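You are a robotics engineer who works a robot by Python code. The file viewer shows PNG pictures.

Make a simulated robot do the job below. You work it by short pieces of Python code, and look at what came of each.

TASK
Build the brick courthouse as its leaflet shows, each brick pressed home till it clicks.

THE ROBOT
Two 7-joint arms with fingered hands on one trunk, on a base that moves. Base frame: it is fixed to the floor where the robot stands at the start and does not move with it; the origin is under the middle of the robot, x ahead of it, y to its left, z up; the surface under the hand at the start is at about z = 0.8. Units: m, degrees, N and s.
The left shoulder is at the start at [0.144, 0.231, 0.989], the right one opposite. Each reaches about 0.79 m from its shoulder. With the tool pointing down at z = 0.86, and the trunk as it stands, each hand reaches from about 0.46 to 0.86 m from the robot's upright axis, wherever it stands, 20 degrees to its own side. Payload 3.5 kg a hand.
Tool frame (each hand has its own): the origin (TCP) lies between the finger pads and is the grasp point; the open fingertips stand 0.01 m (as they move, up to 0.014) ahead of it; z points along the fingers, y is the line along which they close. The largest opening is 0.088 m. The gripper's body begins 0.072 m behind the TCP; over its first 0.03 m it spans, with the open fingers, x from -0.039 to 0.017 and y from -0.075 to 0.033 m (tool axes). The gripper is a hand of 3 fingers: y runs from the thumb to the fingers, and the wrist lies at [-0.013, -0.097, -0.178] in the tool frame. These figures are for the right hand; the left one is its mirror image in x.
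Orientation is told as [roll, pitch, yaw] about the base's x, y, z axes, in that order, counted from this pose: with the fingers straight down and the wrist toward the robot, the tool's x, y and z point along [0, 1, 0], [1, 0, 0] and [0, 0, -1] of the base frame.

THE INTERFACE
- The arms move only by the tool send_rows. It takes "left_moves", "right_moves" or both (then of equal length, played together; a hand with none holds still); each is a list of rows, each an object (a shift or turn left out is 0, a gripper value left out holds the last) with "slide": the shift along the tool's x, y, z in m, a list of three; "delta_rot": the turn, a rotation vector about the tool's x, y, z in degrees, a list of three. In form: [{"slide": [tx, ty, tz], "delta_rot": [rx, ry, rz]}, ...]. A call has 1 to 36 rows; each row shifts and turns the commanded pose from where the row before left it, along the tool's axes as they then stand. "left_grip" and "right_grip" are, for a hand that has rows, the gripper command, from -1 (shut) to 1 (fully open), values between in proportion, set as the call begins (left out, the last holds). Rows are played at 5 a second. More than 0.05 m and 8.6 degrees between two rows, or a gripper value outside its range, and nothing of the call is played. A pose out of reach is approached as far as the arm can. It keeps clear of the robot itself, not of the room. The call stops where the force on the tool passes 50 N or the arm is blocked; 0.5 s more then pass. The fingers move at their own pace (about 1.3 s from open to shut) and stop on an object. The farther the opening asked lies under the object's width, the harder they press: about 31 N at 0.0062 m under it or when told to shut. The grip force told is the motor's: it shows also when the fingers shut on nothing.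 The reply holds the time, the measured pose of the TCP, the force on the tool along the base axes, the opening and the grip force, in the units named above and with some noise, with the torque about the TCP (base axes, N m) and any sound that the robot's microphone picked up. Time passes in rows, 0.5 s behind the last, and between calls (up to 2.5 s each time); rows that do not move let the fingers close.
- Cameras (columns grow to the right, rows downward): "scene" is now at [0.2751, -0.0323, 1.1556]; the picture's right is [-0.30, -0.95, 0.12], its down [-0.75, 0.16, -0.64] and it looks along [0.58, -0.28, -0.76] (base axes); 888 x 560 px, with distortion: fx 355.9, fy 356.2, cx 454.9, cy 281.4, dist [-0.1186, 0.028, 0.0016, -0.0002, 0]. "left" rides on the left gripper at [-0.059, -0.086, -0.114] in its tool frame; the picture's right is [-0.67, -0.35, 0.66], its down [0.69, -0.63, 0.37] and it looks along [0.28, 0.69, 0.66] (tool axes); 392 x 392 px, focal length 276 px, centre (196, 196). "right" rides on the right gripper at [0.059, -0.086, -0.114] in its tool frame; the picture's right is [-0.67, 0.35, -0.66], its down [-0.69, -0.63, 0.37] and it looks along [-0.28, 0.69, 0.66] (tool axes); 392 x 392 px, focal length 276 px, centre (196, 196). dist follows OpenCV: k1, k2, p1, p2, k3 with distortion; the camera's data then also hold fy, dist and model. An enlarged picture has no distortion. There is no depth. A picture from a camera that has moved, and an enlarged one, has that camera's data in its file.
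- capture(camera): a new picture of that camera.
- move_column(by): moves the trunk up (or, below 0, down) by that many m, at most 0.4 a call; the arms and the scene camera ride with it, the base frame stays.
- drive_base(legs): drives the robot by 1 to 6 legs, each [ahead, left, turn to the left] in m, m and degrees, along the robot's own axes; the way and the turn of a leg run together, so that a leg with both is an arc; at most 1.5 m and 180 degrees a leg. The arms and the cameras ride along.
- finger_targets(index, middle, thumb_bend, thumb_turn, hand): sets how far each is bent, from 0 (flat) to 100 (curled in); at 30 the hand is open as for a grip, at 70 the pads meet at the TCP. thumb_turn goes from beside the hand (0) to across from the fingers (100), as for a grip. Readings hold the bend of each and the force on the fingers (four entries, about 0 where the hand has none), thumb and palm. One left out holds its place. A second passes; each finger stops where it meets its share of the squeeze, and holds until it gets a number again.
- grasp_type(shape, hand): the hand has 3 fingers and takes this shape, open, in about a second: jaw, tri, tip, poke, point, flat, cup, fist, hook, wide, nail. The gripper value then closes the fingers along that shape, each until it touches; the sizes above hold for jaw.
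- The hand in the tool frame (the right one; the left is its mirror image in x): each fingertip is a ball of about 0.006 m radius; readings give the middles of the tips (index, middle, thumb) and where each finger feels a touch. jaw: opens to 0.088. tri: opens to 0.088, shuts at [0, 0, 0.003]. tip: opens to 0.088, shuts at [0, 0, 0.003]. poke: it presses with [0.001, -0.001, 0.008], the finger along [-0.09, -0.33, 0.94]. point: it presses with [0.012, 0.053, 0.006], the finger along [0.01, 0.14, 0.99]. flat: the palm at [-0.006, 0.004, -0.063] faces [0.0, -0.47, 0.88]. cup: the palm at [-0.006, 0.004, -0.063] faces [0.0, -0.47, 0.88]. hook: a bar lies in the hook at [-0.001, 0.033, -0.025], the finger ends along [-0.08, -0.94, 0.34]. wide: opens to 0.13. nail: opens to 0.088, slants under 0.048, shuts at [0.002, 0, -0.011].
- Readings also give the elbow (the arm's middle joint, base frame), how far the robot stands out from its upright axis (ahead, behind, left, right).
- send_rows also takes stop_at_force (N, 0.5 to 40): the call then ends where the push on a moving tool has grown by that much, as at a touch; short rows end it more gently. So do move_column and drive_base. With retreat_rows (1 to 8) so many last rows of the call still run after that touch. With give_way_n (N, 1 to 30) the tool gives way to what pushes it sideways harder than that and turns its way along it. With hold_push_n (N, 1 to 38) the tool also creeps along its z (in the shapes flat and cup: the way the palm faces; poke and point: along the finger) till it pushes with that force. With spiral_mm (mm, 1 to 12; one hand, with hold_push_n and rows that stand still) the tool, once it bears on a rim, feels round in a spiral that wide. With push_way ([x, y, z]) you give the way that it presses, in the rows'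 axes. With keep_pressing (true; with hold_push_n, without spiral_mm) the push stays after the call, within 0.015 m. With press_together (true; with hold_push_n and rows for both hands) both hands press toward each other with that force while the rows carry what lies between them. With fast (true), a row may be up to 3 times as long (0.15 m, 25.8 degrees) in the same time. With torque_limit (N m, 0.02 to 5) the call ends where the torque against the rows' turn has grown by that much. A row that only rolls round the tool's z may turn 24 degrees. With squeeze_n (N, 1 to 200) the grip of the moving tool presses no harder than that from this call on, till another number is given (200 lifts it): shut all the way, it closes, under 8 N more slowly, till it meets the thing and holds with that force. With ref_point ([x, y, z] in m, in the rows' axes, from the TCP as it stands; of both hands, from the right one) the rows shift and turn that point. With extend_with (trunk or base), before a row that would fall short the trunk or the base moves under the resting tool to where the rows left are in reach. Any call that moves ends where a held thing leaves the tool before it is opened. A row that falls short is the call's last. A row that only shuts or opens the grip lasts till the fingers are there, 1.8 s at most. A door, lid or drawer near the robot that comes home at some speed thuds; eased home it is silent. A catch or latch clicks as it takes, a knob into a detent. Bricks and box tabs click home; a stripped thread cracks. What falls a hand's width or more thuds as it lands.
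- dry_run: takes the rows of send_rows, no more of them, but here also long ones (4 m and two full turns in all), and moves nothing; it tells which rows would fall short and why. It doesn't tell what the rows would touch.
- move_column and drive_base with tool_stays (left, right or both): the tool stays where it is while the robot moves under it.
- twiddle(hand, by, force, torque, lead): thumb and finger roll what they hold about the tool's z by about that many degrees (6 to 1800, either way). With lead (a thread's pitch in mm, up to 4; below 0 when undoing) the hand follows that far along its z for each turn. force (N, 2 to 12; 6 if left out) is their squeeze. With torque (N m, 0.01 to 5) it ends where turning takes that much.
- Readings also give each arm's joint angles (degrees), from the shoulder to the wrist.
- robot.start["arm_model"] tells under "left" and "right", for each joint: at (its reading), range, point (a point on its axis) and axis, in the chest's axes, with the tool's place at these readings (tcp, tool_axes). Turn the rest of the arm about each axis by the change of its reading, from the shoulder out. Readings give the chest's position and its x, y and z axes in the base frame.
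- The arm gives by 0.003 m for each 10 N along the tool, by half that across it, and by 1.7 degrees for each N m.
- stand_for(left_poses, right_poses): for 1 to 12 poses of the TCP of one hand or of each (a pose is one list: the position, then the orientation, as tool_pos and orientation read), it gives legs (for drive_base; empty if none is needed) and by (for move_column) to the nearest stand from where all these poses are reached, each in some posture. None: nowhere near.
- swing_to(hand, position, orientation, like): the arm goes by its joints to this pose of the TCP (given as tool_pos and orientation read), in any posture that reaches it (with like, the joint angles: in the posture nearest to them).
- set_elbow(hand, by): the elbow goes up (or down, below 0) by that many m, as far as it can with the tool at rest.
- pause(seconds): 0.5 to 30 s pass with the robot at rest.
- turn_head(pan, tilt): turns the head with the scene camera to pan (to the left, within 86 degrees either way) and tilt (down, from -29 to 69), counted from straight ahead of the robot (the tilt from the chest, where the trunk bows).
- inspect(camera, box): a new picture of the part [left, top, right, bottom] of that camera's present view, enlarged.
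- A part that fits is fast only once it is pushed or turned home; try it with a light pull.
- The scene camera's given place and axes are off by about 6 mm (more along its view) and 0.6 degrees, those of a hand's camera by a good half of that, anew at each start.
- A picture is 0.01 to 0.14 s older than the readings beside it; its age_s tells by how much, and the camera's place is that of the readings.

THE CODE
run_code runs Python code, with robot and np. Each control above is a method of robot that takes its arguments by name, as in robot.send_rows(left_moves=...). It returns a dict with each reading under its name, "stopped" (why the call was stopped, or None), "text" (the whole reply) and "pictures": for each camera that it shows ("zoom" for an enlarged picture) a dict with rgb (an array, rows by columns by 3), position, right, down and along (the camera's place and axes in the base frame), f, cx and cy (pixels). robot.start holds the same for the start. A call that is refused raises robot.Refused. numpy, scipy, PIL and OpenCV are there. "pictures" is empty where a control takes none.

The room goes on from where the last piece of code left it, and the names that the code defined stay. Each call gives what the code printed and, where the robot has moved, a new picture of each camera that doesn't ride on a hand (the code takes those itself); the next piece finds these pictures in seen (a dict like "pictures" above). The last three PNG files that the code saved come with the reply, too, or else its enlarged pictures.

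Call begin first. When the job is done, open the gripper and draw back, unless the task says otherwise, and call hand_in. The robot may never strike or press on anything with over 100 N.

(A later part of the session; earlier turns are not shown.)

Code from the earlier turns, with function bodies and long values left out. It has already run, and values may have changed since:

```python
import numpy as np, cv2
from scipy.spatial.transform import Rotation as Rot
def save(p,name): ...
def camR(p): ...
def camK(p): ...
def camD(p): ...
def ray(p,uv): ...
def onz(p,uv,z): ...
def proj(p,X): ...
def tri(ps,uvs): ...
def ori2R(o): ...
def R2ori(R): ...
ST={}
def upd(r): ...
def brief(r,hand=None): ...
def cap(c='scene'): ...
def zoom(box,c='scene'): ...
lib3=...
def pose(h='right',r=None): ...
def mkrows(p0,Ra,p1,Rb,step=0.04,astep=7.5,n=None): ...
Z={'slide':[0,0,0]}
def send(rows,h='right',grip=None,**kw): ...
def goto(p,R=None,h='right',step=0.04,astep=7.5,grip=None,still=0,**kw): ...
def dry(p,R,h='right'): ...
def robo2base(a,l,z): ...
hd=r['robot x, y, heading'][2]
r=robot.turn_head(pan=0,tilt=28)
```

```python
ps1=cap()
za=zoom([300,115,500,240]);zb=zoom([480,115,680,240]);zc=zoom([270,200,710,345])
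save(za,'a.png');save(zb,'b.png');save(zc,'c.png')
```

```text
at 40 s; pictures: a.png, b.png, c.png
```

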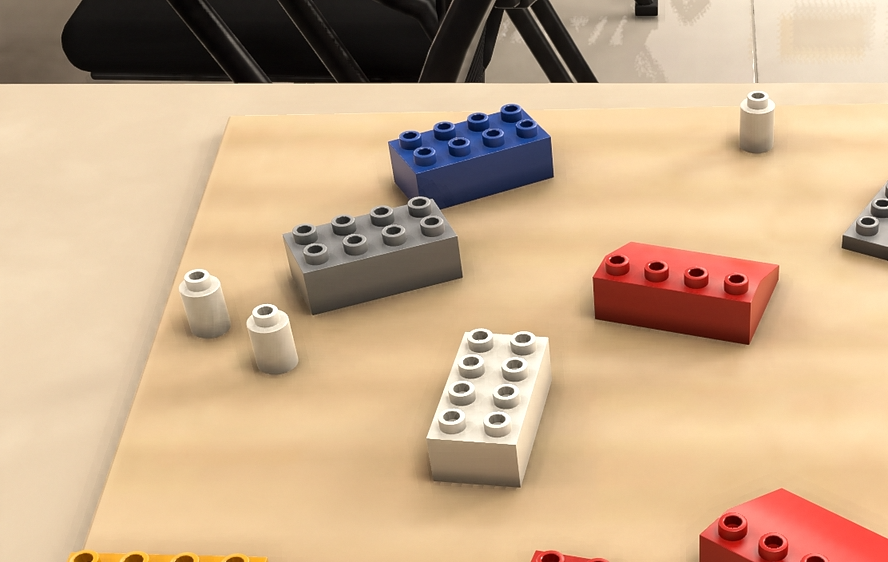

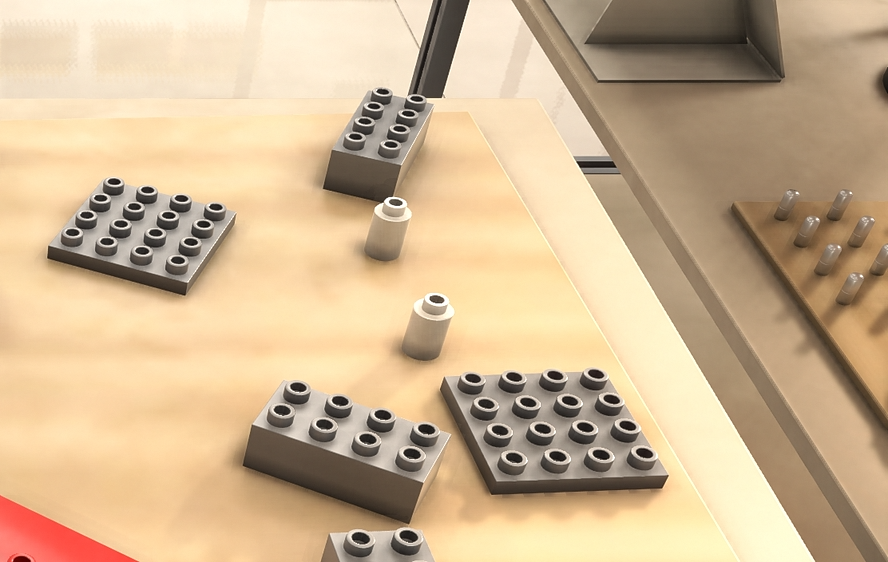

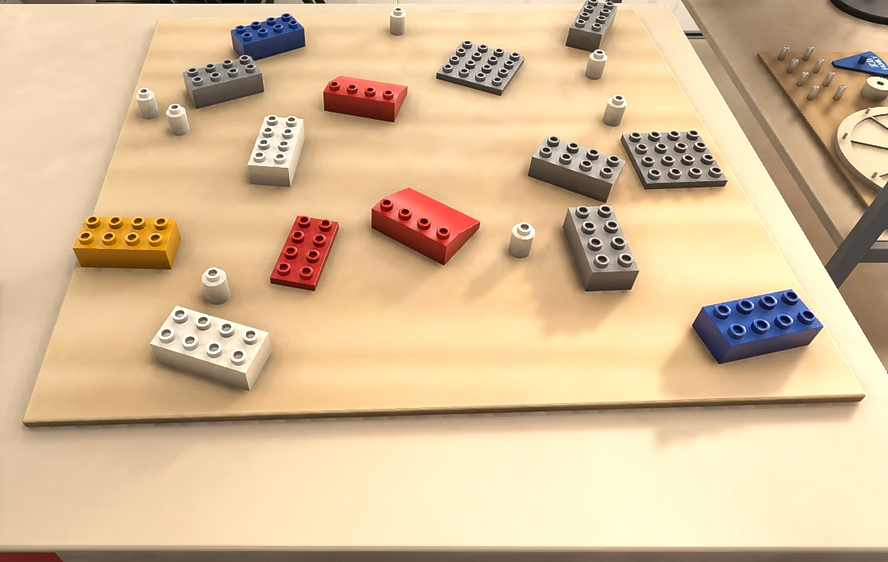

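```python
r=upd(robot.move_column(by=0.3)); print(r['text'])
r=robot.turn_head(pan=10,tilt=45)
```

```text
time: 43.8
left_tool_pos: [0.3344, 0.2321, 1.3198]
left_orientation: [-0.2, -0.2, -7.6]
left_ft_force: [-1.4, 0.6, 0.3]
left_moment: [-0.02, 0.0, 0.02]
left_opening: 0.0877
left_grip_force: 0.1
left_shape: jaw
left_bend: [30.0, 30.0, 30.0, 97.0]
left_finger forces: [0.1, 0.0, 0.0, 0.0, 0.0, 0.1]
left_fingertips: [[-0.005, 0.0493, 0.0028], [0.0088, 0.0497, 0.0031], [-0.0005, -0.05, 0.0013]]
left_joint angles: [55.3, 138.8, -33.6, 133.5, 129.8, -70.0, 64.6]
left_elbow: [0.0256, 0.4496, 1.487]
right_tool_pos: [0.1696, -0.509, 1.3437]
right_orientation: [0.1, -0.1, -22.7]
right_ft_force: [-0.6, -0.1, -0.7]
right_moment: [0.02, -0.02, 0.0]
right_opening: 0.0875
right_grip_force: 0.0
right_shape: jaw
right_bend: [30.0, 30.0, 30.0, 97.0]
right_finger forces: [0.1, 0.0, 0.0, 0.0, 0.1, 0.1]
right_fingertips: [[0.0045, 0.0494, 0.0026], [-0.0094, 0.0504, 0.0027], [-0.0001, -0.0503, 0.0013]]
right_joint angles: [-5.0, 134.6, 16.0, 101.8, 137.6, -61.2, 39.8]
right_elbow: [-0.2092, -0.4398, 1.5145]
trunk travel left (down, up): [-0.375, 0.079]
robot x, y, heading: [-0.0901, -0.0028, -22.7]
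stands out: [0.499, 0.236, 0.537, 0.525]
chest position: [-0.1118, 0.0068, 1.3024]
chest axes: [[0.9227, -0.385, -0.0185], [0.385, 0.9229, 0.0001], [0.017, -0.0072, 0.9998]]
head pan, tilt: [0.0, 28.1]
at 45 s; pictures: scene
```

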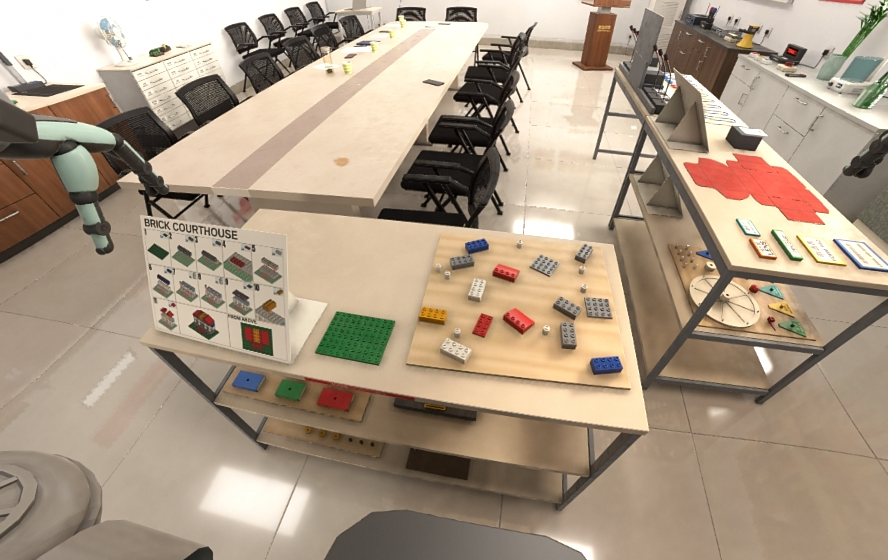

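```python
ps2=cap()
za=zoom([400,220,640,400]);zb=zoom([130,190,440,400]);zc=zoom([420,225,610,320])
save(za,'a.png');save(zb,'b.png');save(zc,'c.png')
```

```text
at 45 s; pictures: a.png, b.png, c.png
```

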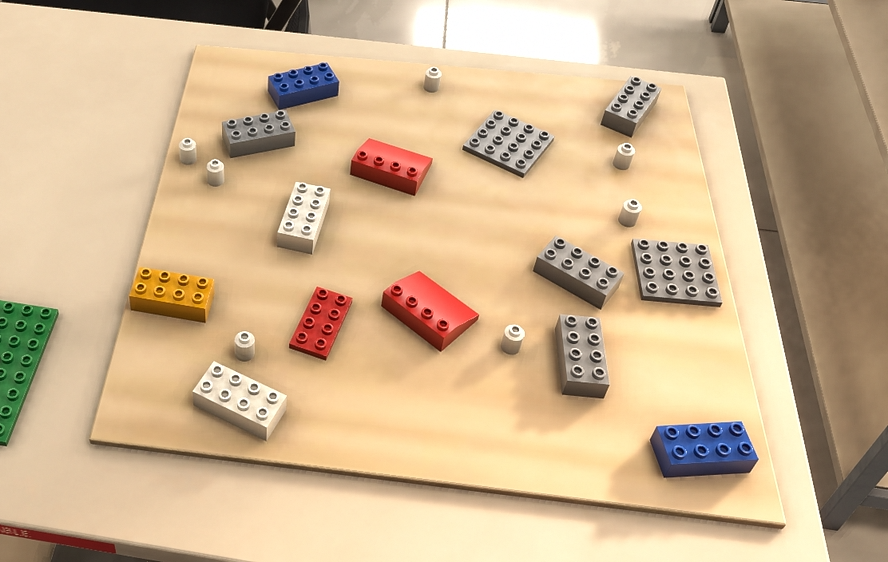

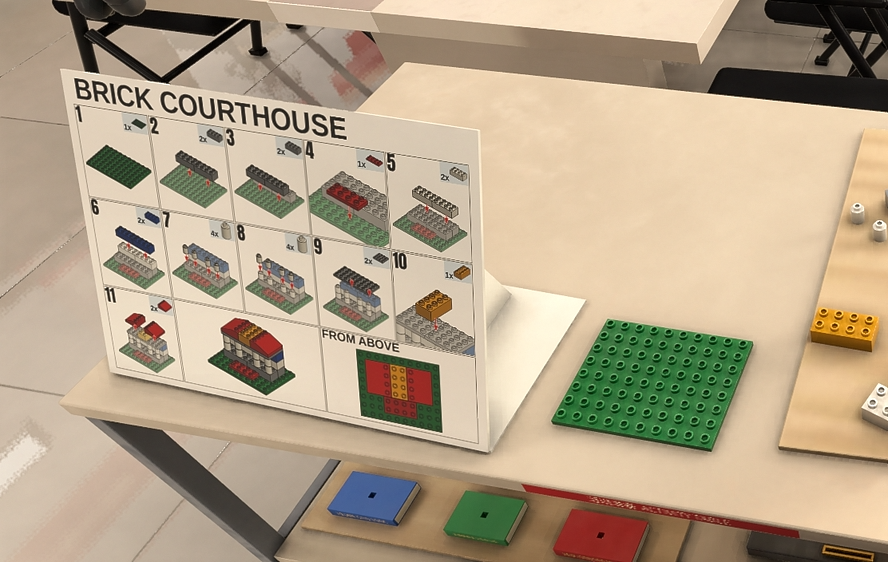

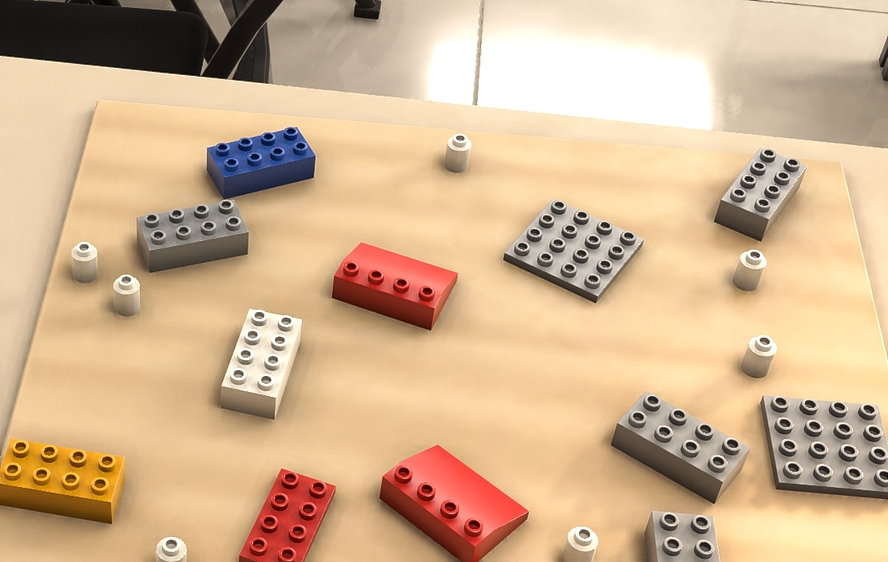

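```python
hd=ST['robot x, y, heading'][2]
d=dry(robo2base(0.62,0.52,1.32),[0,20,hd+10],'left'); print(d['text'])
d=dry(robo2base(0.62,0.5,1.35),[0,0,hd+10],'left'); print(d['text'])
save(cap('left'),'a.png'); save(zoom([200,370,700,560]),'b.png')
```

```text
left hand would fall short: row 5 (row 5: the arm is stretched; short by 0.057 m and 3.0 degrees; no clear posture reaches the last pose from here; it does with the base 0.2 m ahead and 0.0 to the left; with extend_with the robot looks for a place from which the rows are in reach)
left fingertips at the last pose, as now bent (base frame): [[0.726, 0.223, 1.3], [0.729, 0.237, 1.299], [0.636, 0.249, 1.336]]
every row is in reach
left fingertips at the last pose, as now bent (base frame): [[0.722, 0.204, 1.347], [0.726, 0.218, 1.346], [0.626, 0.231, 1.349]]
at 45 s; pictures: scene, a.png, b.png
```

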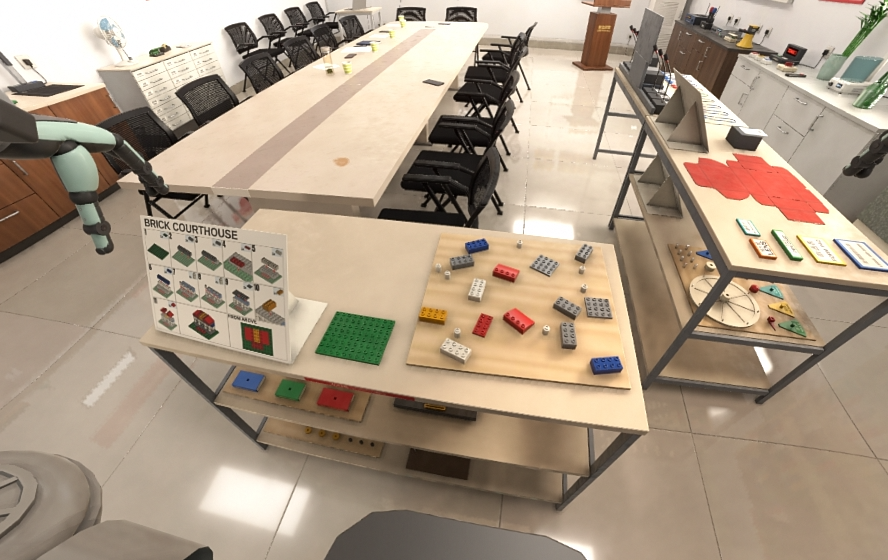

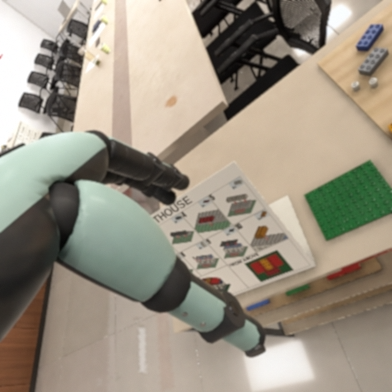

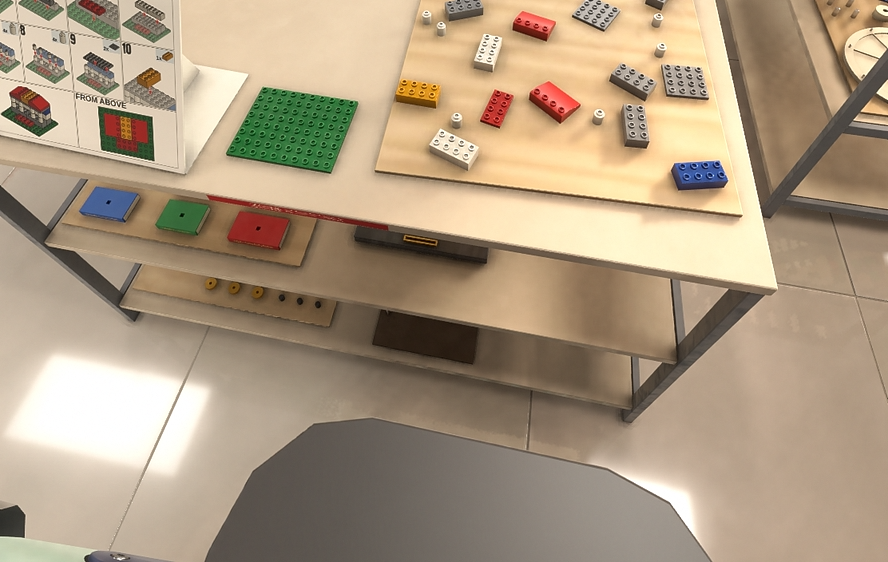

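```python
for a,l,z,o in [(0.6,0.42,1.3,[0,0,hd+45]),(0.58,0.42,1.3,[0,15,hd+45]),(0.55,0.45,1.3,[0,15,hd+35])]:
    print(dry(robo2base(a,l,z),o,'left')['text'][:200])
r=goto(robo2base(0.58,0.42,1.3),[0,15,hd+45],'left'); brief(r,'left')
save(zoom([0,0,392,392],'left'),'a.png')
```

```text
every row is in reach
left fingertips at the last pose, as now bent (base frame): [[0.673, 0.168, 1.297], [0.668, 0.181, 1.296], [0.579, 0.135, 1.299]]
every row is in reach
left fingertips at the last pose, as now bent (base frame): [[0.652, 0.175, 1.285], [0.647, 0.188, 1.284], [0.562, 0.143, 1.312]]
every row is in reach
left fingertips at the last pose, as now bent (base frame): [[0.638, 0.206, 1.285], [0.635, 0.22, 1.284], [0.543, 0.19, 1.312]]
t=48.2 stop=None
 left: pos=[0.6084, 0.1601, 1.2994] ori=[0.2, 15.3, 22.4] F=[-0.6, -0.9, -0.6] M=[0.0, 0.01, 0.01] open=0.0877 gf=0.0
  >left joints allow a turn about the tool's z of: [70.0, -30.0]
at 48 s; pictures: scene, a.png
```

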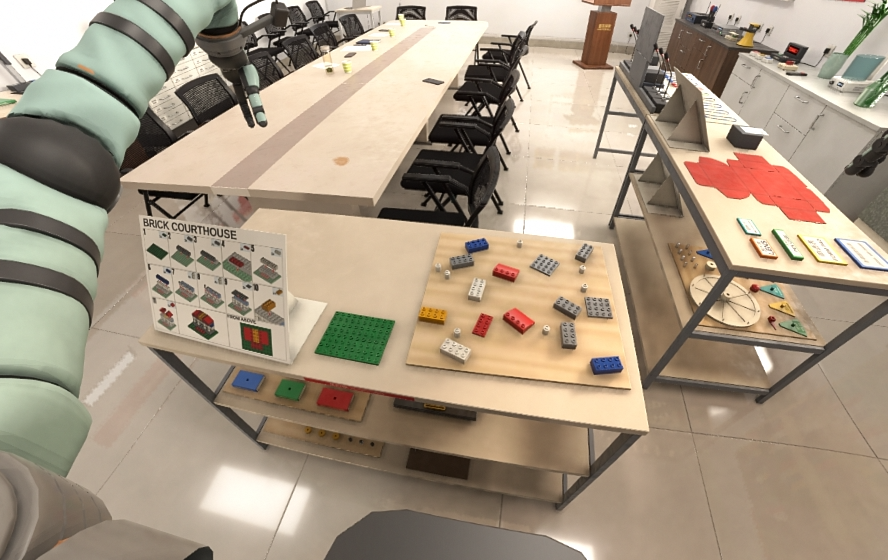

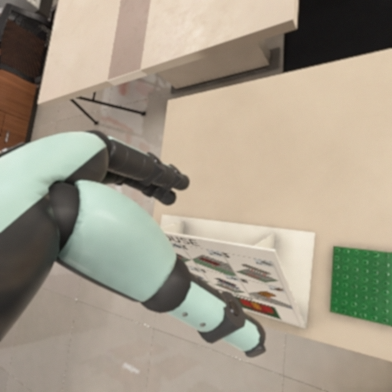

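```python
save(zoom([150,180,330,340],'left'),'a.png')
save(zoom([230,195,450,330]),'b.png');save(zoom([560,230,720,440]),'c.png')
```

```text
at 48 s; pictures: a.png, b.png, c.png
```

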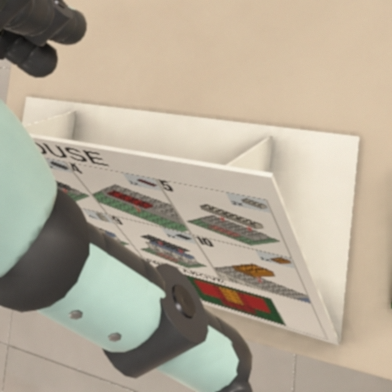

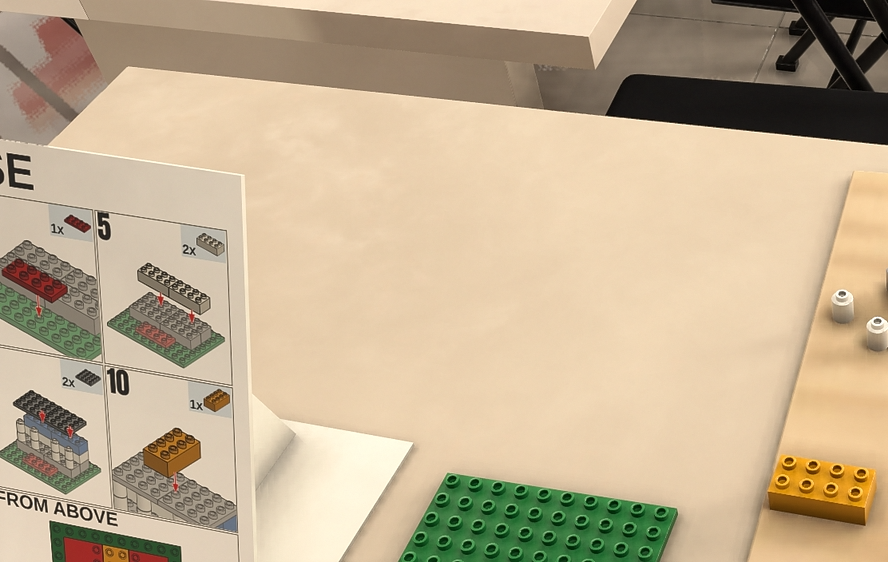

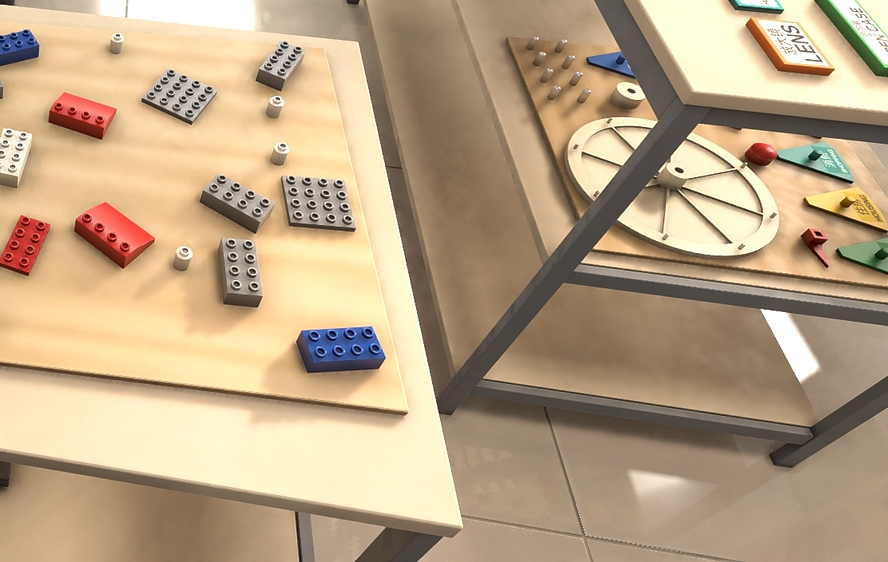

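```python
r=upd(robot.drive_base(legs=[[0.06,0.3,0]])); brief(r); print(r['robot x, y, heading'], r['stands out'])
hd=ST['robot x, y, heading'][2]
for a,l,z,o in [(0.68,0.25,1.28,[0,15,hd+70]),(0.66,0.25,1.28,[0,20,hd+70]),(0.7,0.25,1.28,[0,10,hd+60]),(0.68,0.25,1.28,[0,10,hd+80])]:
    print(dry(robo2base(a,l,z),o,'left')['text'][:200])
```

```text
t=50.8 stop=None
 left: pos=[0.7787, 0.4185, 1.2989] ori=[0.1, 15.4, 22.7] F=[-0.4, -0.2, -0.4] M=[-0.03, -0.01, -0.02] open=0.0877 gf=0.0
 right: pos=[0.344, -0.2531, 1.3453] ori=[0.1, 0.1, -22.5] F=[0.4, -0.6, -0.2] M=[-0.02, 0.03, -0.01] open=0.0875 gf=0.0
[0.0786, 0.2483, -22.4] [0.631, 0.251, 0.483, 0.522]
left hand would fall short: row 2, 3 (row 2: the arm is stretched; short by 0.02 m and 2.0 degrees; no clear posture reaches the last pose from here; it does with the base 0.1 m ahead and 0.0 to the l
left hand would fall short: row 2, 3 (row 2: the arm is stretched; short by 0.005 m and 1.0 degrees; no clear posture reaches the last pose from here; it does with the base 0.1 m ahead and 0.0 to the 
left hand would fall short: row 2, 3 (row 2: the arm is stretched; short by 0.024 m and 2.0 degrees; no clear posture reaches the last pose from here; it does with the base 0.1 m ahead and 0.0 to the 
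left hand would fall short: row 2, 3 (row 2: the arm is stretched; short by 0.017 m and 3.0 degrees; no clear posture reaches the last pose from here; it does with the base 0.1 m ahead and 0.0 to the
at 51 s; pictures: scene
```

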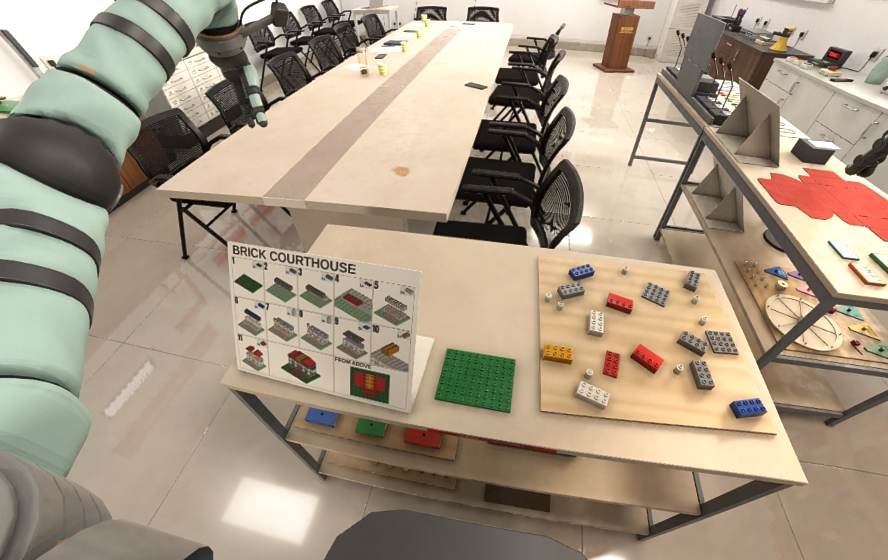

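```python
r=goto(robo2base(0.63,0.3,1.28),[0,25,hd+70],'left'); brief(r,'left')
p=cap('left'); print(p['position'])
save(p,'a.png')
```

```text
t=52.2 stop=None
 left: pos=[0.7759, 0.3098, 1.2854] ori=[0.0, 22.8, 42.4] F=[1.0, -0.3, -0.2] M=[-0.03, 0.0, 0.0] open=0.0877 gf=0.0
  >left hand out of reach, approached as far as the arm can: row 4 (row 4: the arm is stretched; short by 0.028 m and 5.0 degrees)
  >left joints allow a turn about the tool's z of: [0.0, 0.0]
[0.7904 0.2426 1.4246]
at 52 s; pictures: scene, a.png
```

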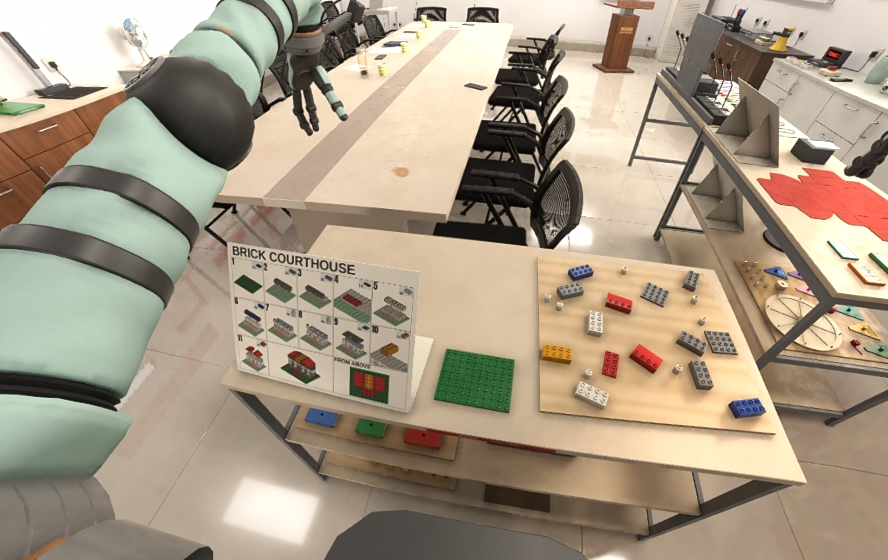

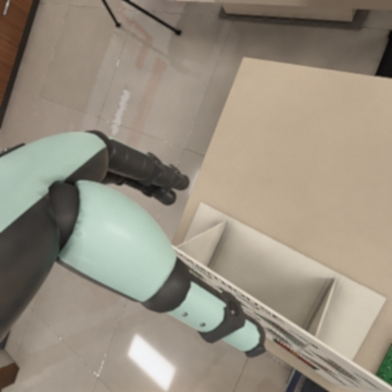

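```python
save(zoom([180,190,392,392],'left'),'c.png')
r=goto(robo2base(0.3,0.38,1.32),[0,0,hd+15],'left'); brief(r,'left')
r=upd(robot.drive_base(legs=[[-0.5,-0.1,0]])); brief(r); print(r['robot x, y, heading'], r['stands out'])
r=upd(robot.move_column(by=-0.36)); brief(r)
r=robot.turn_head(pan=0,tilt=15)
```

```text
t=55.6 stop=None
 left: pos=[0.4938, 0.4875, 1.3181] ori=[-0.2, -0.4, -7.3] F=[0.5, -0.7, -0.1] M=[-0.01, 0.0, 0.0] open=0.0877 gf=0.1
  >left joints allow a turn about the tool's z of: [70.0, -80.0]
t=58.7 stop=None
 left: pos=[0.0007, 0.5867, 1.3176] ori=[-0.2, -0.1, -7.2] F=[0.4, 0.1, 1.0] M=[0.01, -0.01, 0.02] open=0.0877 gf=0.0
 right: pos=[-0.1495, -0.1572, 1.3448] ori=[0.3, 0.1, -22.4] F=[-0.3, -0.5, 0.1] M=[0.01, 0.01, -0.01] open=0.0875 gf=0.0
[-0.415, 0.348, -22.2] [0.501, 0.256, 0.555, 0.524]
t=63.8 stop=None
 left: pos=[0.0196, 0.5778, 0.9356] ori=[0.7, 3.7, -7.2] F=[0.7, -0.8, -0.8] M=[0.02, 0.04, 0.03] open=0.0877 gf=0.0
 right: pos=[-0.1533, -0.1566, 0.9865] ori=[0.3, 0.0, -22.4] F=[0.1, -0.7, -0.2] M=[0.01, 0.02, 0.0] open=0.0875 gf=0.1
  >the left hand was carried 0.021 m aside
at 65 s; pictures: scene, c.png
```

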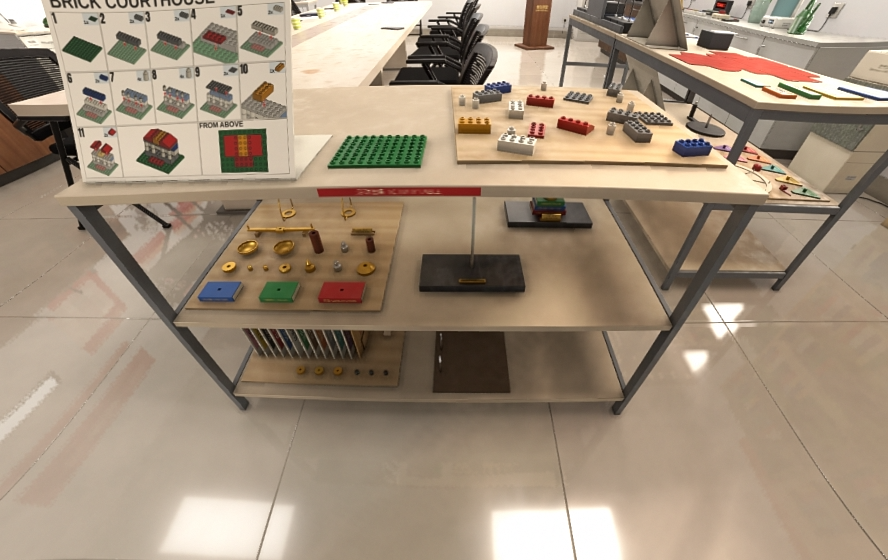

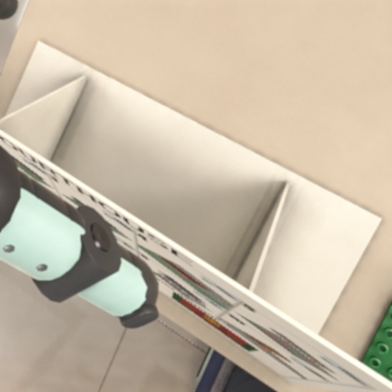

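```python
ps3=cap()
save(zoom([170,170,430,400]),'a.png');save(zoom([410,170,700,420]),'b.png');save(zoom([440,70,730,175]),'c.png')
```

```text
at 65 s; pictures: a.png, b.png, c.png
```

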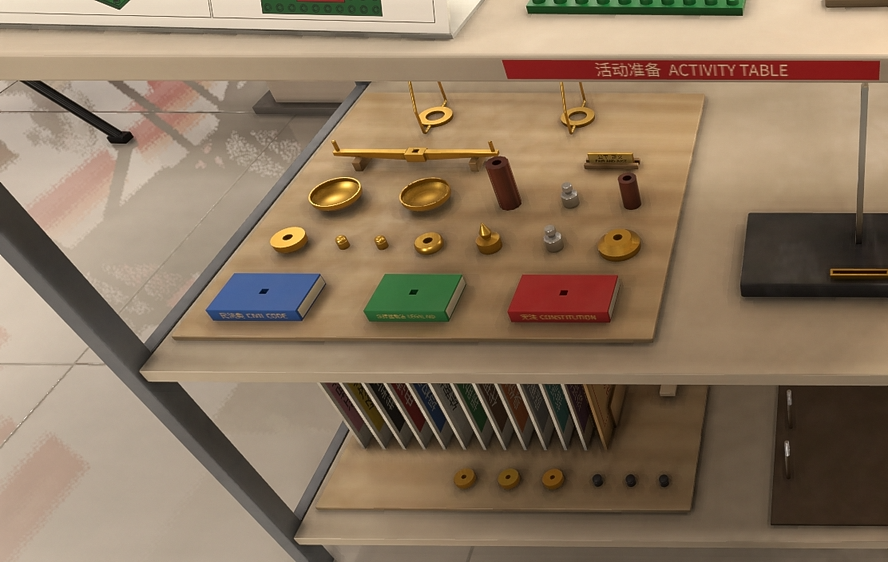

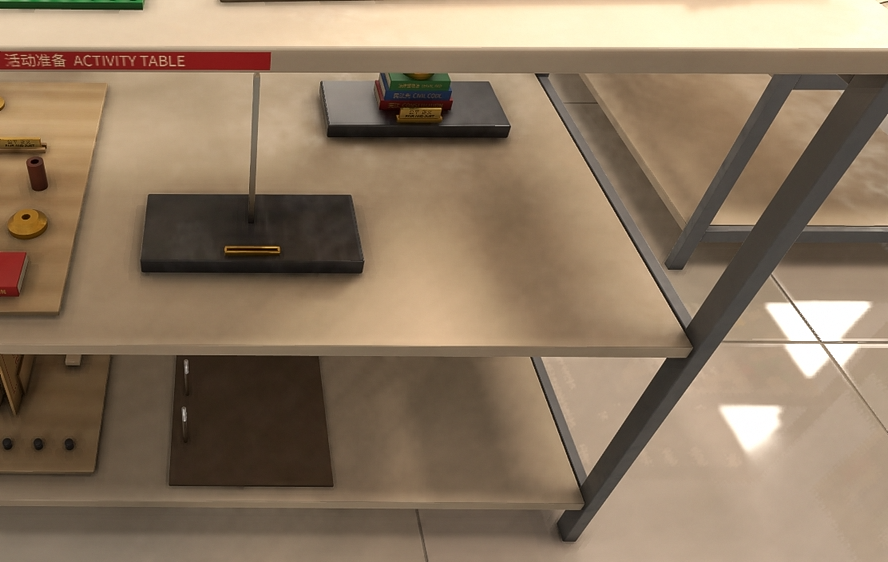

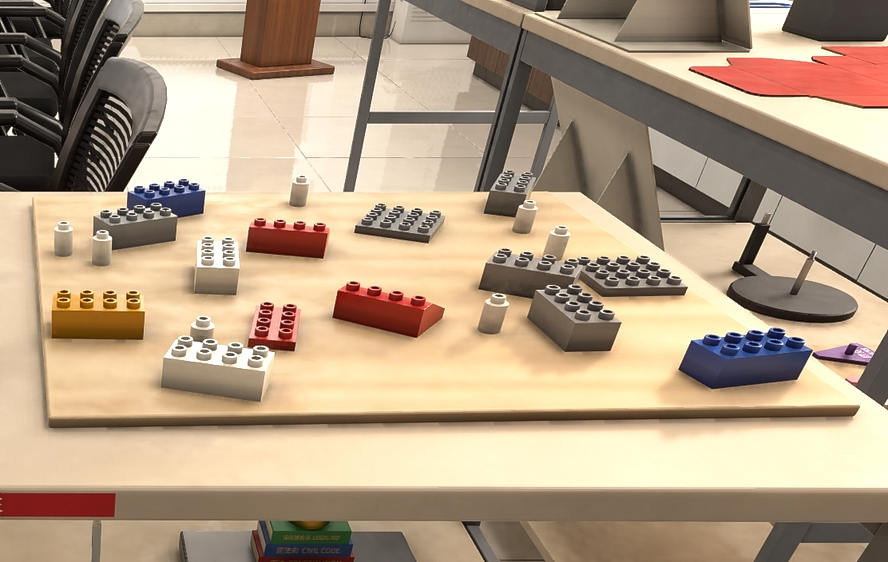

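```python
NV=np.array([np.cos(np.radians(-22.6)),np.sin(np.radians(-22.6)),0]);TV=np.array([-NV[1],NV[0],0])
def nt(n,t,z=0): return NV*n+TV*t+np.array([0,0,z])
def tont(p): return np.array([p[0]*NV[0]+p[1]*NV[1],p[0]*TV[0]+p[1]*TV[1]])
def drive_to(n,t,head=-22.6,**kw):
    x,y,hd=ST['robot x, y, heading'];d=nt(n,t)[:2]-np.array([x,y]);c,s=np.cos(np.radians(hd)),np.sin(np.radians(hd))
    legs=[[float(d[0]*c+d[1]*s),float(-d[0]*s+d[1]*c),0]]
    if abs(head-hd)>2.5: legs.append([0,0,float(head-hd)])
    r=upd(robot.drive_base(legs=legs,**kw)); print('base n,t',tont(r['robot x, y, heading']),r['robot x, y, heading'][2],r['stopped']); return r
r=upd(robot.move_column(by=0.06)); 
r=goto(robo2base(0.3,0.38,1.02),[0,0,hd+15],'left'); brief(r,'left')
r=drive_to(-0.09,0.3); print(r['text'])
r=robot.turn_head(pan=-10,tilt=30)
for yw in (-90,-60,-30,0,30,60,90,120,150):
    print(yw,dry(nt(0.46,0.3,0.85),[0,0,-22.6+yw])['text'][:260].split('\n')[0])
```

```text
t=67.8 stop=None
 left: pos=[0.0076, 0.5861, 1.0183] ori=[0.3, -0.1, -7.3] F=[-0.1, 0.2, 0.0] M=[0.0, -0.01, 0.01] open=0.0877 gf=0.1
  >left joints allow a turn about the tool's z of: [30.0, -50.0]
base n,t [-0.0887  0.3024] -22.1 None
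time: 71.0
left_tool_pos: [0.4553, 0.5518, 1.0183]
left_orientation: [0.3, 0.0, -7.0]
left_ft_force: [0.2, 0.0, 0.1]
left_moment: [-0.02, 0.01, 0.0]
left_opening: 0.0877
left_grip_force: 0.2
left_shape: jaw
left_bend: [30.0, 30.0, 30.0, 97.0]
left_finger forces: [0.0, 0.0, 0.1, 0.0, 0.1, 0.0]
left_fingertips: [[-0.005, 0.0493, 0.0028], [0.0088, 0.0497, 0.0031], [-0.0005, -0.05, 0.0013]]
left_joint angles: [123.7, 146.9, -49.6, 139.4, 153.8, -113.6, 79.4]
left_elbow: [0.2099, 0.767, 1.038]
right_tool_pos: [0.2987, -0.191, 1.045]
right_orientation: [0.1, -0.1, -22.1]
right_ft_force: [-0.9, -0.1, -0.1]
right_moment: [-0.02, 0.0, 0.01]
right_opening: 0.0875
right_grip_force: 0.0
right_shape: jaw
right_bend: [30.0, 30.0, 30.0, 97.0]
right_finger forces: [0.0, 0.0, 0.1, 0.0, 0.0, 0.1]
right_fingertips: [[0.0045, 0.0494, 0.0026], [-0.0094, 0.0504, 0.0027], [-0.0001, -0.0503, 0.0013]]
right_joint angles: [69.3, 142.2, -25.2, 118.2, 147.2, -73.4, 42.0]
right_elbow: [-0.0801, -0.1336, 1.1632]
trunk travel left (down, up): [-0.075, 0.379]
robot x, y, heading: [0.0343, 0.3133, -22.1]
stands out: [0.5, 0.25, 0.568, 0.529]
chest position: [0.1103, 0.2815, 0.9795]
chest axes: [[0.8609, -0.3486, -0.3706], [0.3753, 0.9269, -0.0002], [0.3436, -0.139, 0.9288]]
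head pan, tilt: [-0.1, 15.1]
-90 right hand would fall short: row 7 (row 7: joint 5, 7 at its end (1 is at the shoulder); short by 0.041 m and 8.0 degrees; another posture of the arm reaches the last pose; with extend_with the robot looks for a place from which the rows are in reach)
-60 every row is in reach
-30 every row is in reach
0 every row is in reach
30 every row is in reach
60 every row is in reach
90 every row is in reach
120 every row is in reach
150 every row is in reach
at 72 s; pictures: scene
```

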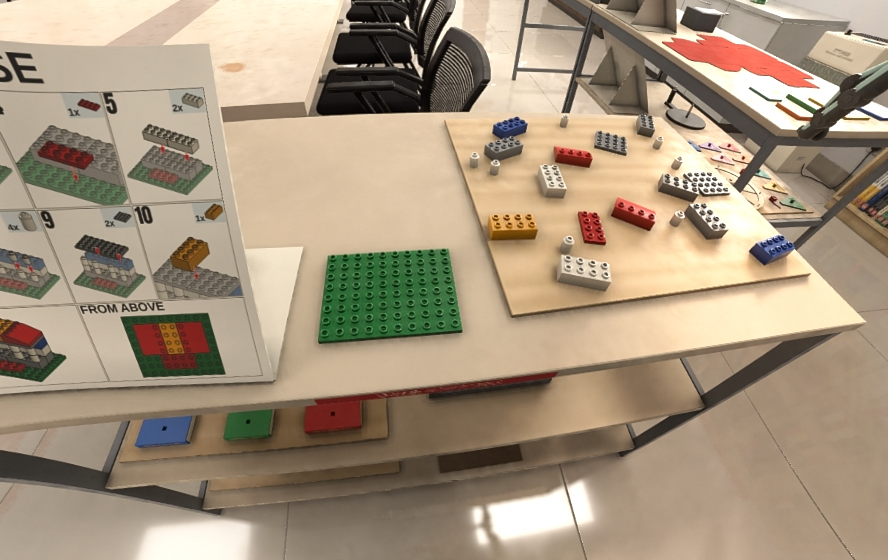

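```python
Y0=-22.6
r=goto(nt(0.42,0.22,0.93),[0,0,Y0+20],still=1); brief(r,'right')
p=cap('right'); save(cv2.resize(p['rgb'],None,fx=2,fy=2,interpolation=cv2.INTER_CUBIC),'a.png')
print({k:v for k,v in p.items() if k!='rgb'})
```

```text
t=74.5 stop=None
 right: pos=[0.4686, 0.0423, 0.9311] ori=[-0.1, -0.3, -2.6] F=[0.2, 0.2, -0.3] M=[0.0, 0.0, 0.0] open=0.0877 gf=0.0
  >right joints allow a turn about the tool's z of: [0.0, -60.0]
{'position': array([0.3861, 0.1053, 1.044 ]), 'right': array([ 0.3151, -0.6836,  0.6584]), 'down': array([-0.6568, -0.6577, -0.3687]), 'along': array([ 0.6851, -0.3163, -0.6562]), 'f': 275.7, 'cx': 196.0, 'cy': 196.0, 'age_s': 0.075}
at 74 s; pictures: scene, a.png
```

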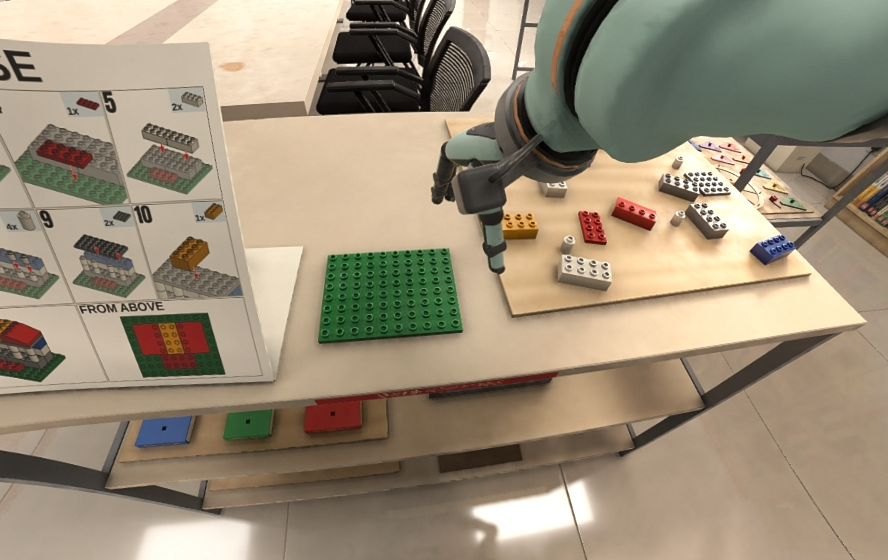

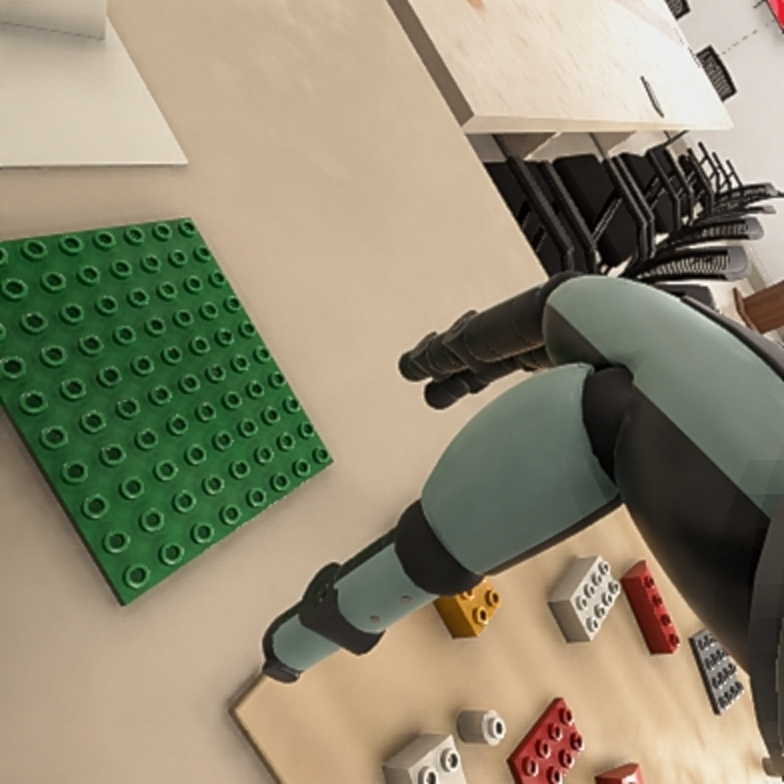

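```python
print(ST['right_joint angles'],ST['right_elbow'])
z1=zoom([30,200,130,300],'right'); print({k:v for k,v in z1.items() if k!='rgb'})
save(cv2.resize(z1['rgb'],None,fx=2,fy=2,interpolation=cv2.INTER_CUBIC),'a.png')
z2=zoom([305,235,475,350]); save(z2,'b.png')
z3=zoom([400,90,620,290]); save(z3,'c.png')
```

```text
[-30.8, 146.6, 77.1, 117.6, 109.4, -69.2, 83.4] [0.1704, -0.1657, 1.1473]
{'position': array([0.3861, 0.1053, 1.044 ]), 'right': array([ 0.3151, -0.6836,  0.6584]), 'down': array([-0.6568, -0.6577, -0.3687]), 'along': array([ 0.6851, -0.3163, -0.6562]), 'f': 1080.7, 'cx': 650.7, 'cy': -15.7, 'age_s': 0.075}
at 74 s; pictures: a.png, b.png, c.png
```

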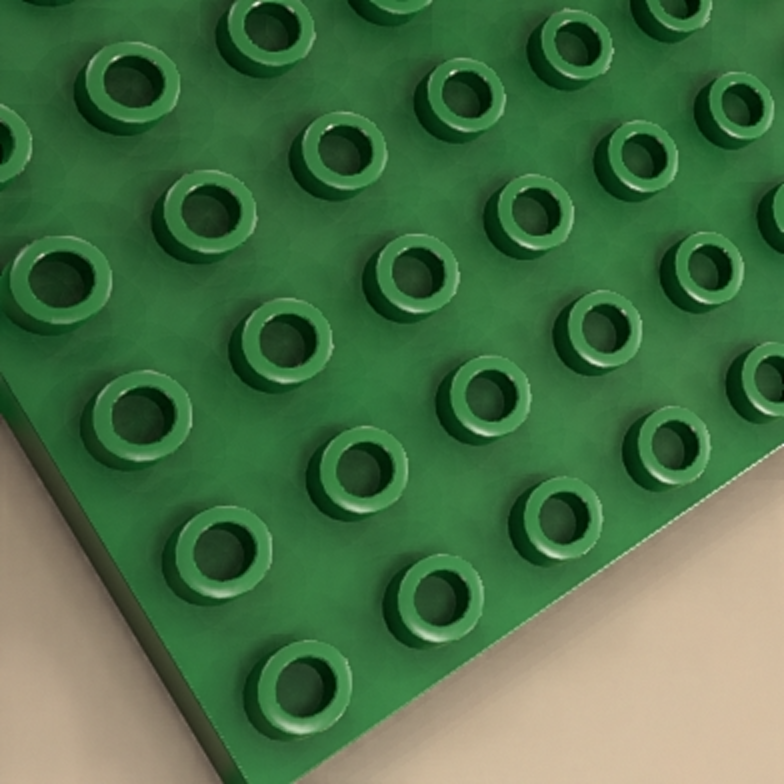

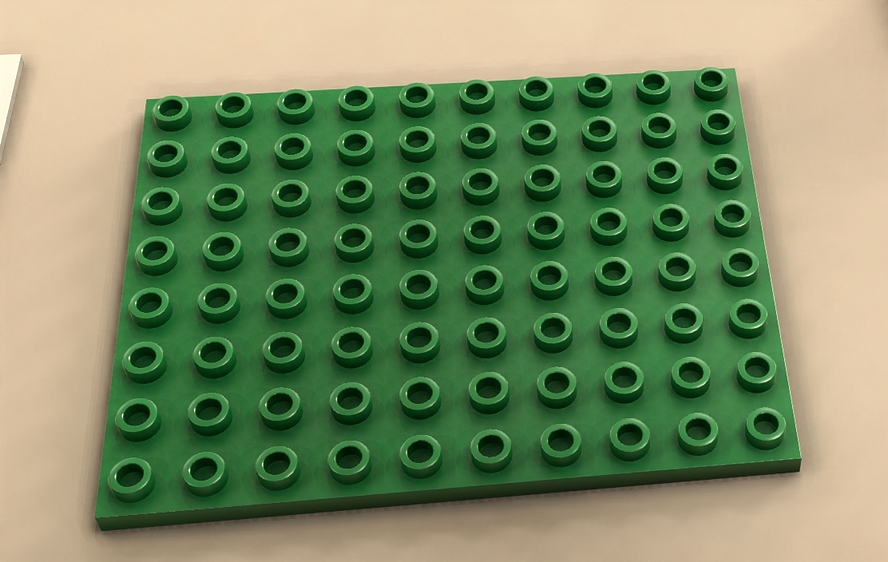

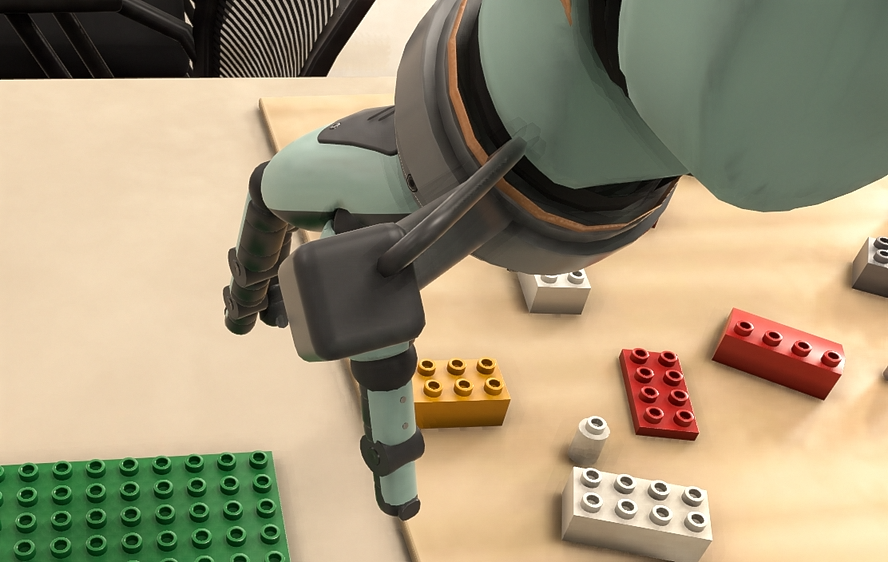

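```python
lib4 = r'''
from scipy import ndimage as ndi
from scipy.optimize import least_squares
def Rz(a):
    a=np.radians(a);return np.array([[np.cos(a),-np.sin(a),0],[np.sin(a),np.cos(a),0],[0,0,1.]])
def rectify(p,C,ex,ey,hx,hy,res,gray=False):
    # image rows run along -ey, columns along +ex
    xs=np.arange(-round(hx/res),round(hx/res)+1)*res; ys=-np.arange(-round(hy/res),round(hy/res)+1)*res
    X=np.array(C)[None,None]+xs[None,:,None]*np.array(ex)+ys[:,None,None]*np.array(ey)
    c=(X.reshape(-1,3)-p['position'])@camR(p).T
    x=c[:,0]/c[:,2];y=c[:,1]/c[:,2];d=camD(p)
    if d.any():
        r2=x*x+y*y;k=1+d[0]*r2+d[1]*r2*r2
        x,y=x*k+2*d[2]*x*y+d[3]*(r2+2*x*x),y*k+d[2]*(r2+2*y*y)+2*d[3]*x*y
    u=(p['f']*x+p['cx']-PIX).reshape(len(ys),len(xs)).astype(np.float32);v=(p.get('fy',p['f'])*y+p['cy']-PIX).reshape(len(ys),len(xs)).astype(np.float32)
    im=p['rgb']
    if gray: im=im.astype(np.float32).mean(2)
    out=cv2.remap(im,u,v,cv2.INTER_CUBIC,borderMode=cv2.BORDER_CONSTANT)
    ok=(u>1)&(v>1)&(u<im.shape[1]-2)&(v<im.shape[0]-2)&(c[:,2].reshape(u.shape)>0)
    return out,ok
PIX=0.5
def ringmap(g,rpx,sig=1.2):
    g=np.log(np.maximum(g,0)+12)
    gx=ndi.gaussian_filter(g,sig,order=(0,1));gy=ndi.gaussian_filter(g,sig,order=(1,0))
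    m=np.hypot(gx,gy);s=1/(m+0.02);gx=gx*s;gy=gy*s
    n=int(rpx+4);yy,xx=np.mgrid[-n:n+1,-n:n+1];rr=np.hypot(xx,yy)+1e-9
    w=np.exp(-(rr-rpx)**2/2/0.8**2);w/=w.sum()
    return cv2.filter2D(gx,-1,(w*xx/rr).astype(np.float32))+cv2.filter2D(gy,-1,(w*yy/rr).astype(np.float32))
def subpeak(M):
    i,j=np.unravel_index(np.argmax(M),M.shape);di=dj=0
    if 0<i<M.shape[0]-1 and 0<j<M.shape[1]-1:
        di=0.5*(M[i-1,j]-M[i+1,j])/(M[i-1,j]-2*M[i,j]+M[i+1,j]);dj=0.5*(M[i,j-1]-M[i,j+1])/(M[i,j-1]-2*M[i,j]+M[i,j+1])
        return i+di,j+dj,M[i,j]
    return i,j,0
RIN=0.0029
def findstud(p,C,search=0.005,ex=(1,0,0),ey=(0,1,0),rin=None,res=0.00015):
    rin=rin or RIN; h=search+rin+0.0012
    g,ok=rectify(p,C,ex,ey,h,h,res,True)
    if ok.mean()<0.3: return None,0
    M=ringmap(g,rin/res); n=g.shape[0]//2;k=int(search/res)
    valid=ndi.minimum_filter(ok,size=2*int(rin/res)+5)
    M=np.where(valid,M,0)[n-k:n+k+1,n-k:n+k+1]
    i,j,s=subpeak(M)
    return np.array(C)+np.array(ex)*(j-k)*res-np.array(ey)*(i-k)*res,float(s)
def tiles(c='right',box=None,size=130):
    l,t,r,b=box or (0,0,392,392)
    nx=max(1,int(np.ceil((r-l-20)/(size-20))));ny=max(1,int(np.ceil((b-t-20)/(size-20))))
    out=[]
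    for y in np.linspace(t,max(t,b-size),ny):
        for x in np.linspace(l,max(l,r-size),nx):
            x=min(x,392-size);y=min(y,392-size)
            out.append(zoom([x,y,x+size,y+size],c))
    return out
'''
exec(lib4); open('lib4.py','w').write(lib4)
import time
for k in range(4):
    t0=time.time();r=robot.capture(camera='right');p=r['pictures']['right']
    P,R=pose('right',r)
    print(round(time.time()-t0,2),r['time'],r['right_tool_pos'],r['right_orientation'],p['position'],p['along'],R.T@(p['position']-P))
for k in range(3):
    robot.pause(seconds=0.5);r=robot.capture(camera='right');p=r['pictures']['right']
    P,R=pose('right',r)
    print(r['time'],r['right_tool_pos'],r['right_orientation'],p['position'],p['along'],R.T@(p['position']-P))
c=onz(z1,(303.5/2,686/2),0.811);print(c)
for rin in (0.0024,0.0026,0.0028,0.003,0.0032): print(rin,findstud(z1,c,rin=rin))
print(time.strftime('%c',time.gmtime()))
```

```text
Traceback (most recent call last):
  File "code26", line 60, in <module>
    P,R=pose('right',r)
        ~~~~^^^^^^^^^^^
KeyError: 'right_tool_pos'
at 74 s; pictures: none, as the robot has not moved
```

```python
print(r.keys(), r['text'])
for k in range(4):
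    t0=time.time();r=upd(robot.pause(seconds=0.5));p=cap('right')
    P,R=pose('right',r)
    print(round(time.time()-t0,2),r['time'],r['right_tool_pos'],r['right_orientation'],p['position'],p['along'],R.T@(p['position']-P))
c=onz(z1,(303.5/2,686/2),0.811);print(c)
for rin in (0.0024,0.0026,0.0028,0.003,0.0032): print(rin,findstud(z1,c,rin=rin))
```

```text
dict_keys(['stopped', 'text', 'taken', 'pictures']) taken
1.91 75.0 [0.4712, 0.043, 0.9302] [0.0, -0.2, -2.6] [0.3882 0.1055 1.0437] [ 0.6841 -0.3166 -0.6572] [ 0.0587 -0.0854 -0.1138]
1.98 75.5 [0.4713, 0.043, 0.93] [0.0, -0.2, -2.6] [0.3884 0.1054 1.0436] [ 0.6839 -0.3165 -0.6574] [ 0.0586 -0.0852 -0.1139]
1.88 76.0 [0.4713, 0.043, 0.93] [0.0, -0.2, -2.6] [0.3884 0.1055 1.0436] [ 0.6839 -0.3165 -0.6574] [ 0.0587 -0.0853 -0.1139]
1.76 76.5 [0.4713, 0.043, 0.93] [0.0, -0.2, -2.6] [0.3884 0.1055 1.0436] [ 0.6839 -0.3164 -0.6574] [ 0.0587 -0.0853 -0.1139]
[0.4553 0.0582 0.811 ]
0.0024 (array([0.4556, 0.0571, 0.811 ]), 0.38159874081611633)
0.0026 (array([0.4553, 0.0579, 0.811 ]), 0.5863178968429565)
0.0028 (array([0.4554, 0.0579, 0.811 ]), 0.877383828163147)
0.003 (array([0.4554, 0.0578, 0.811 ]), 0.8883881568908691)
0.0032 (array([0.4553, 0.0577, 0.811 ]), 0.7657570242881775)
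at 76 s; pictures: scene
```

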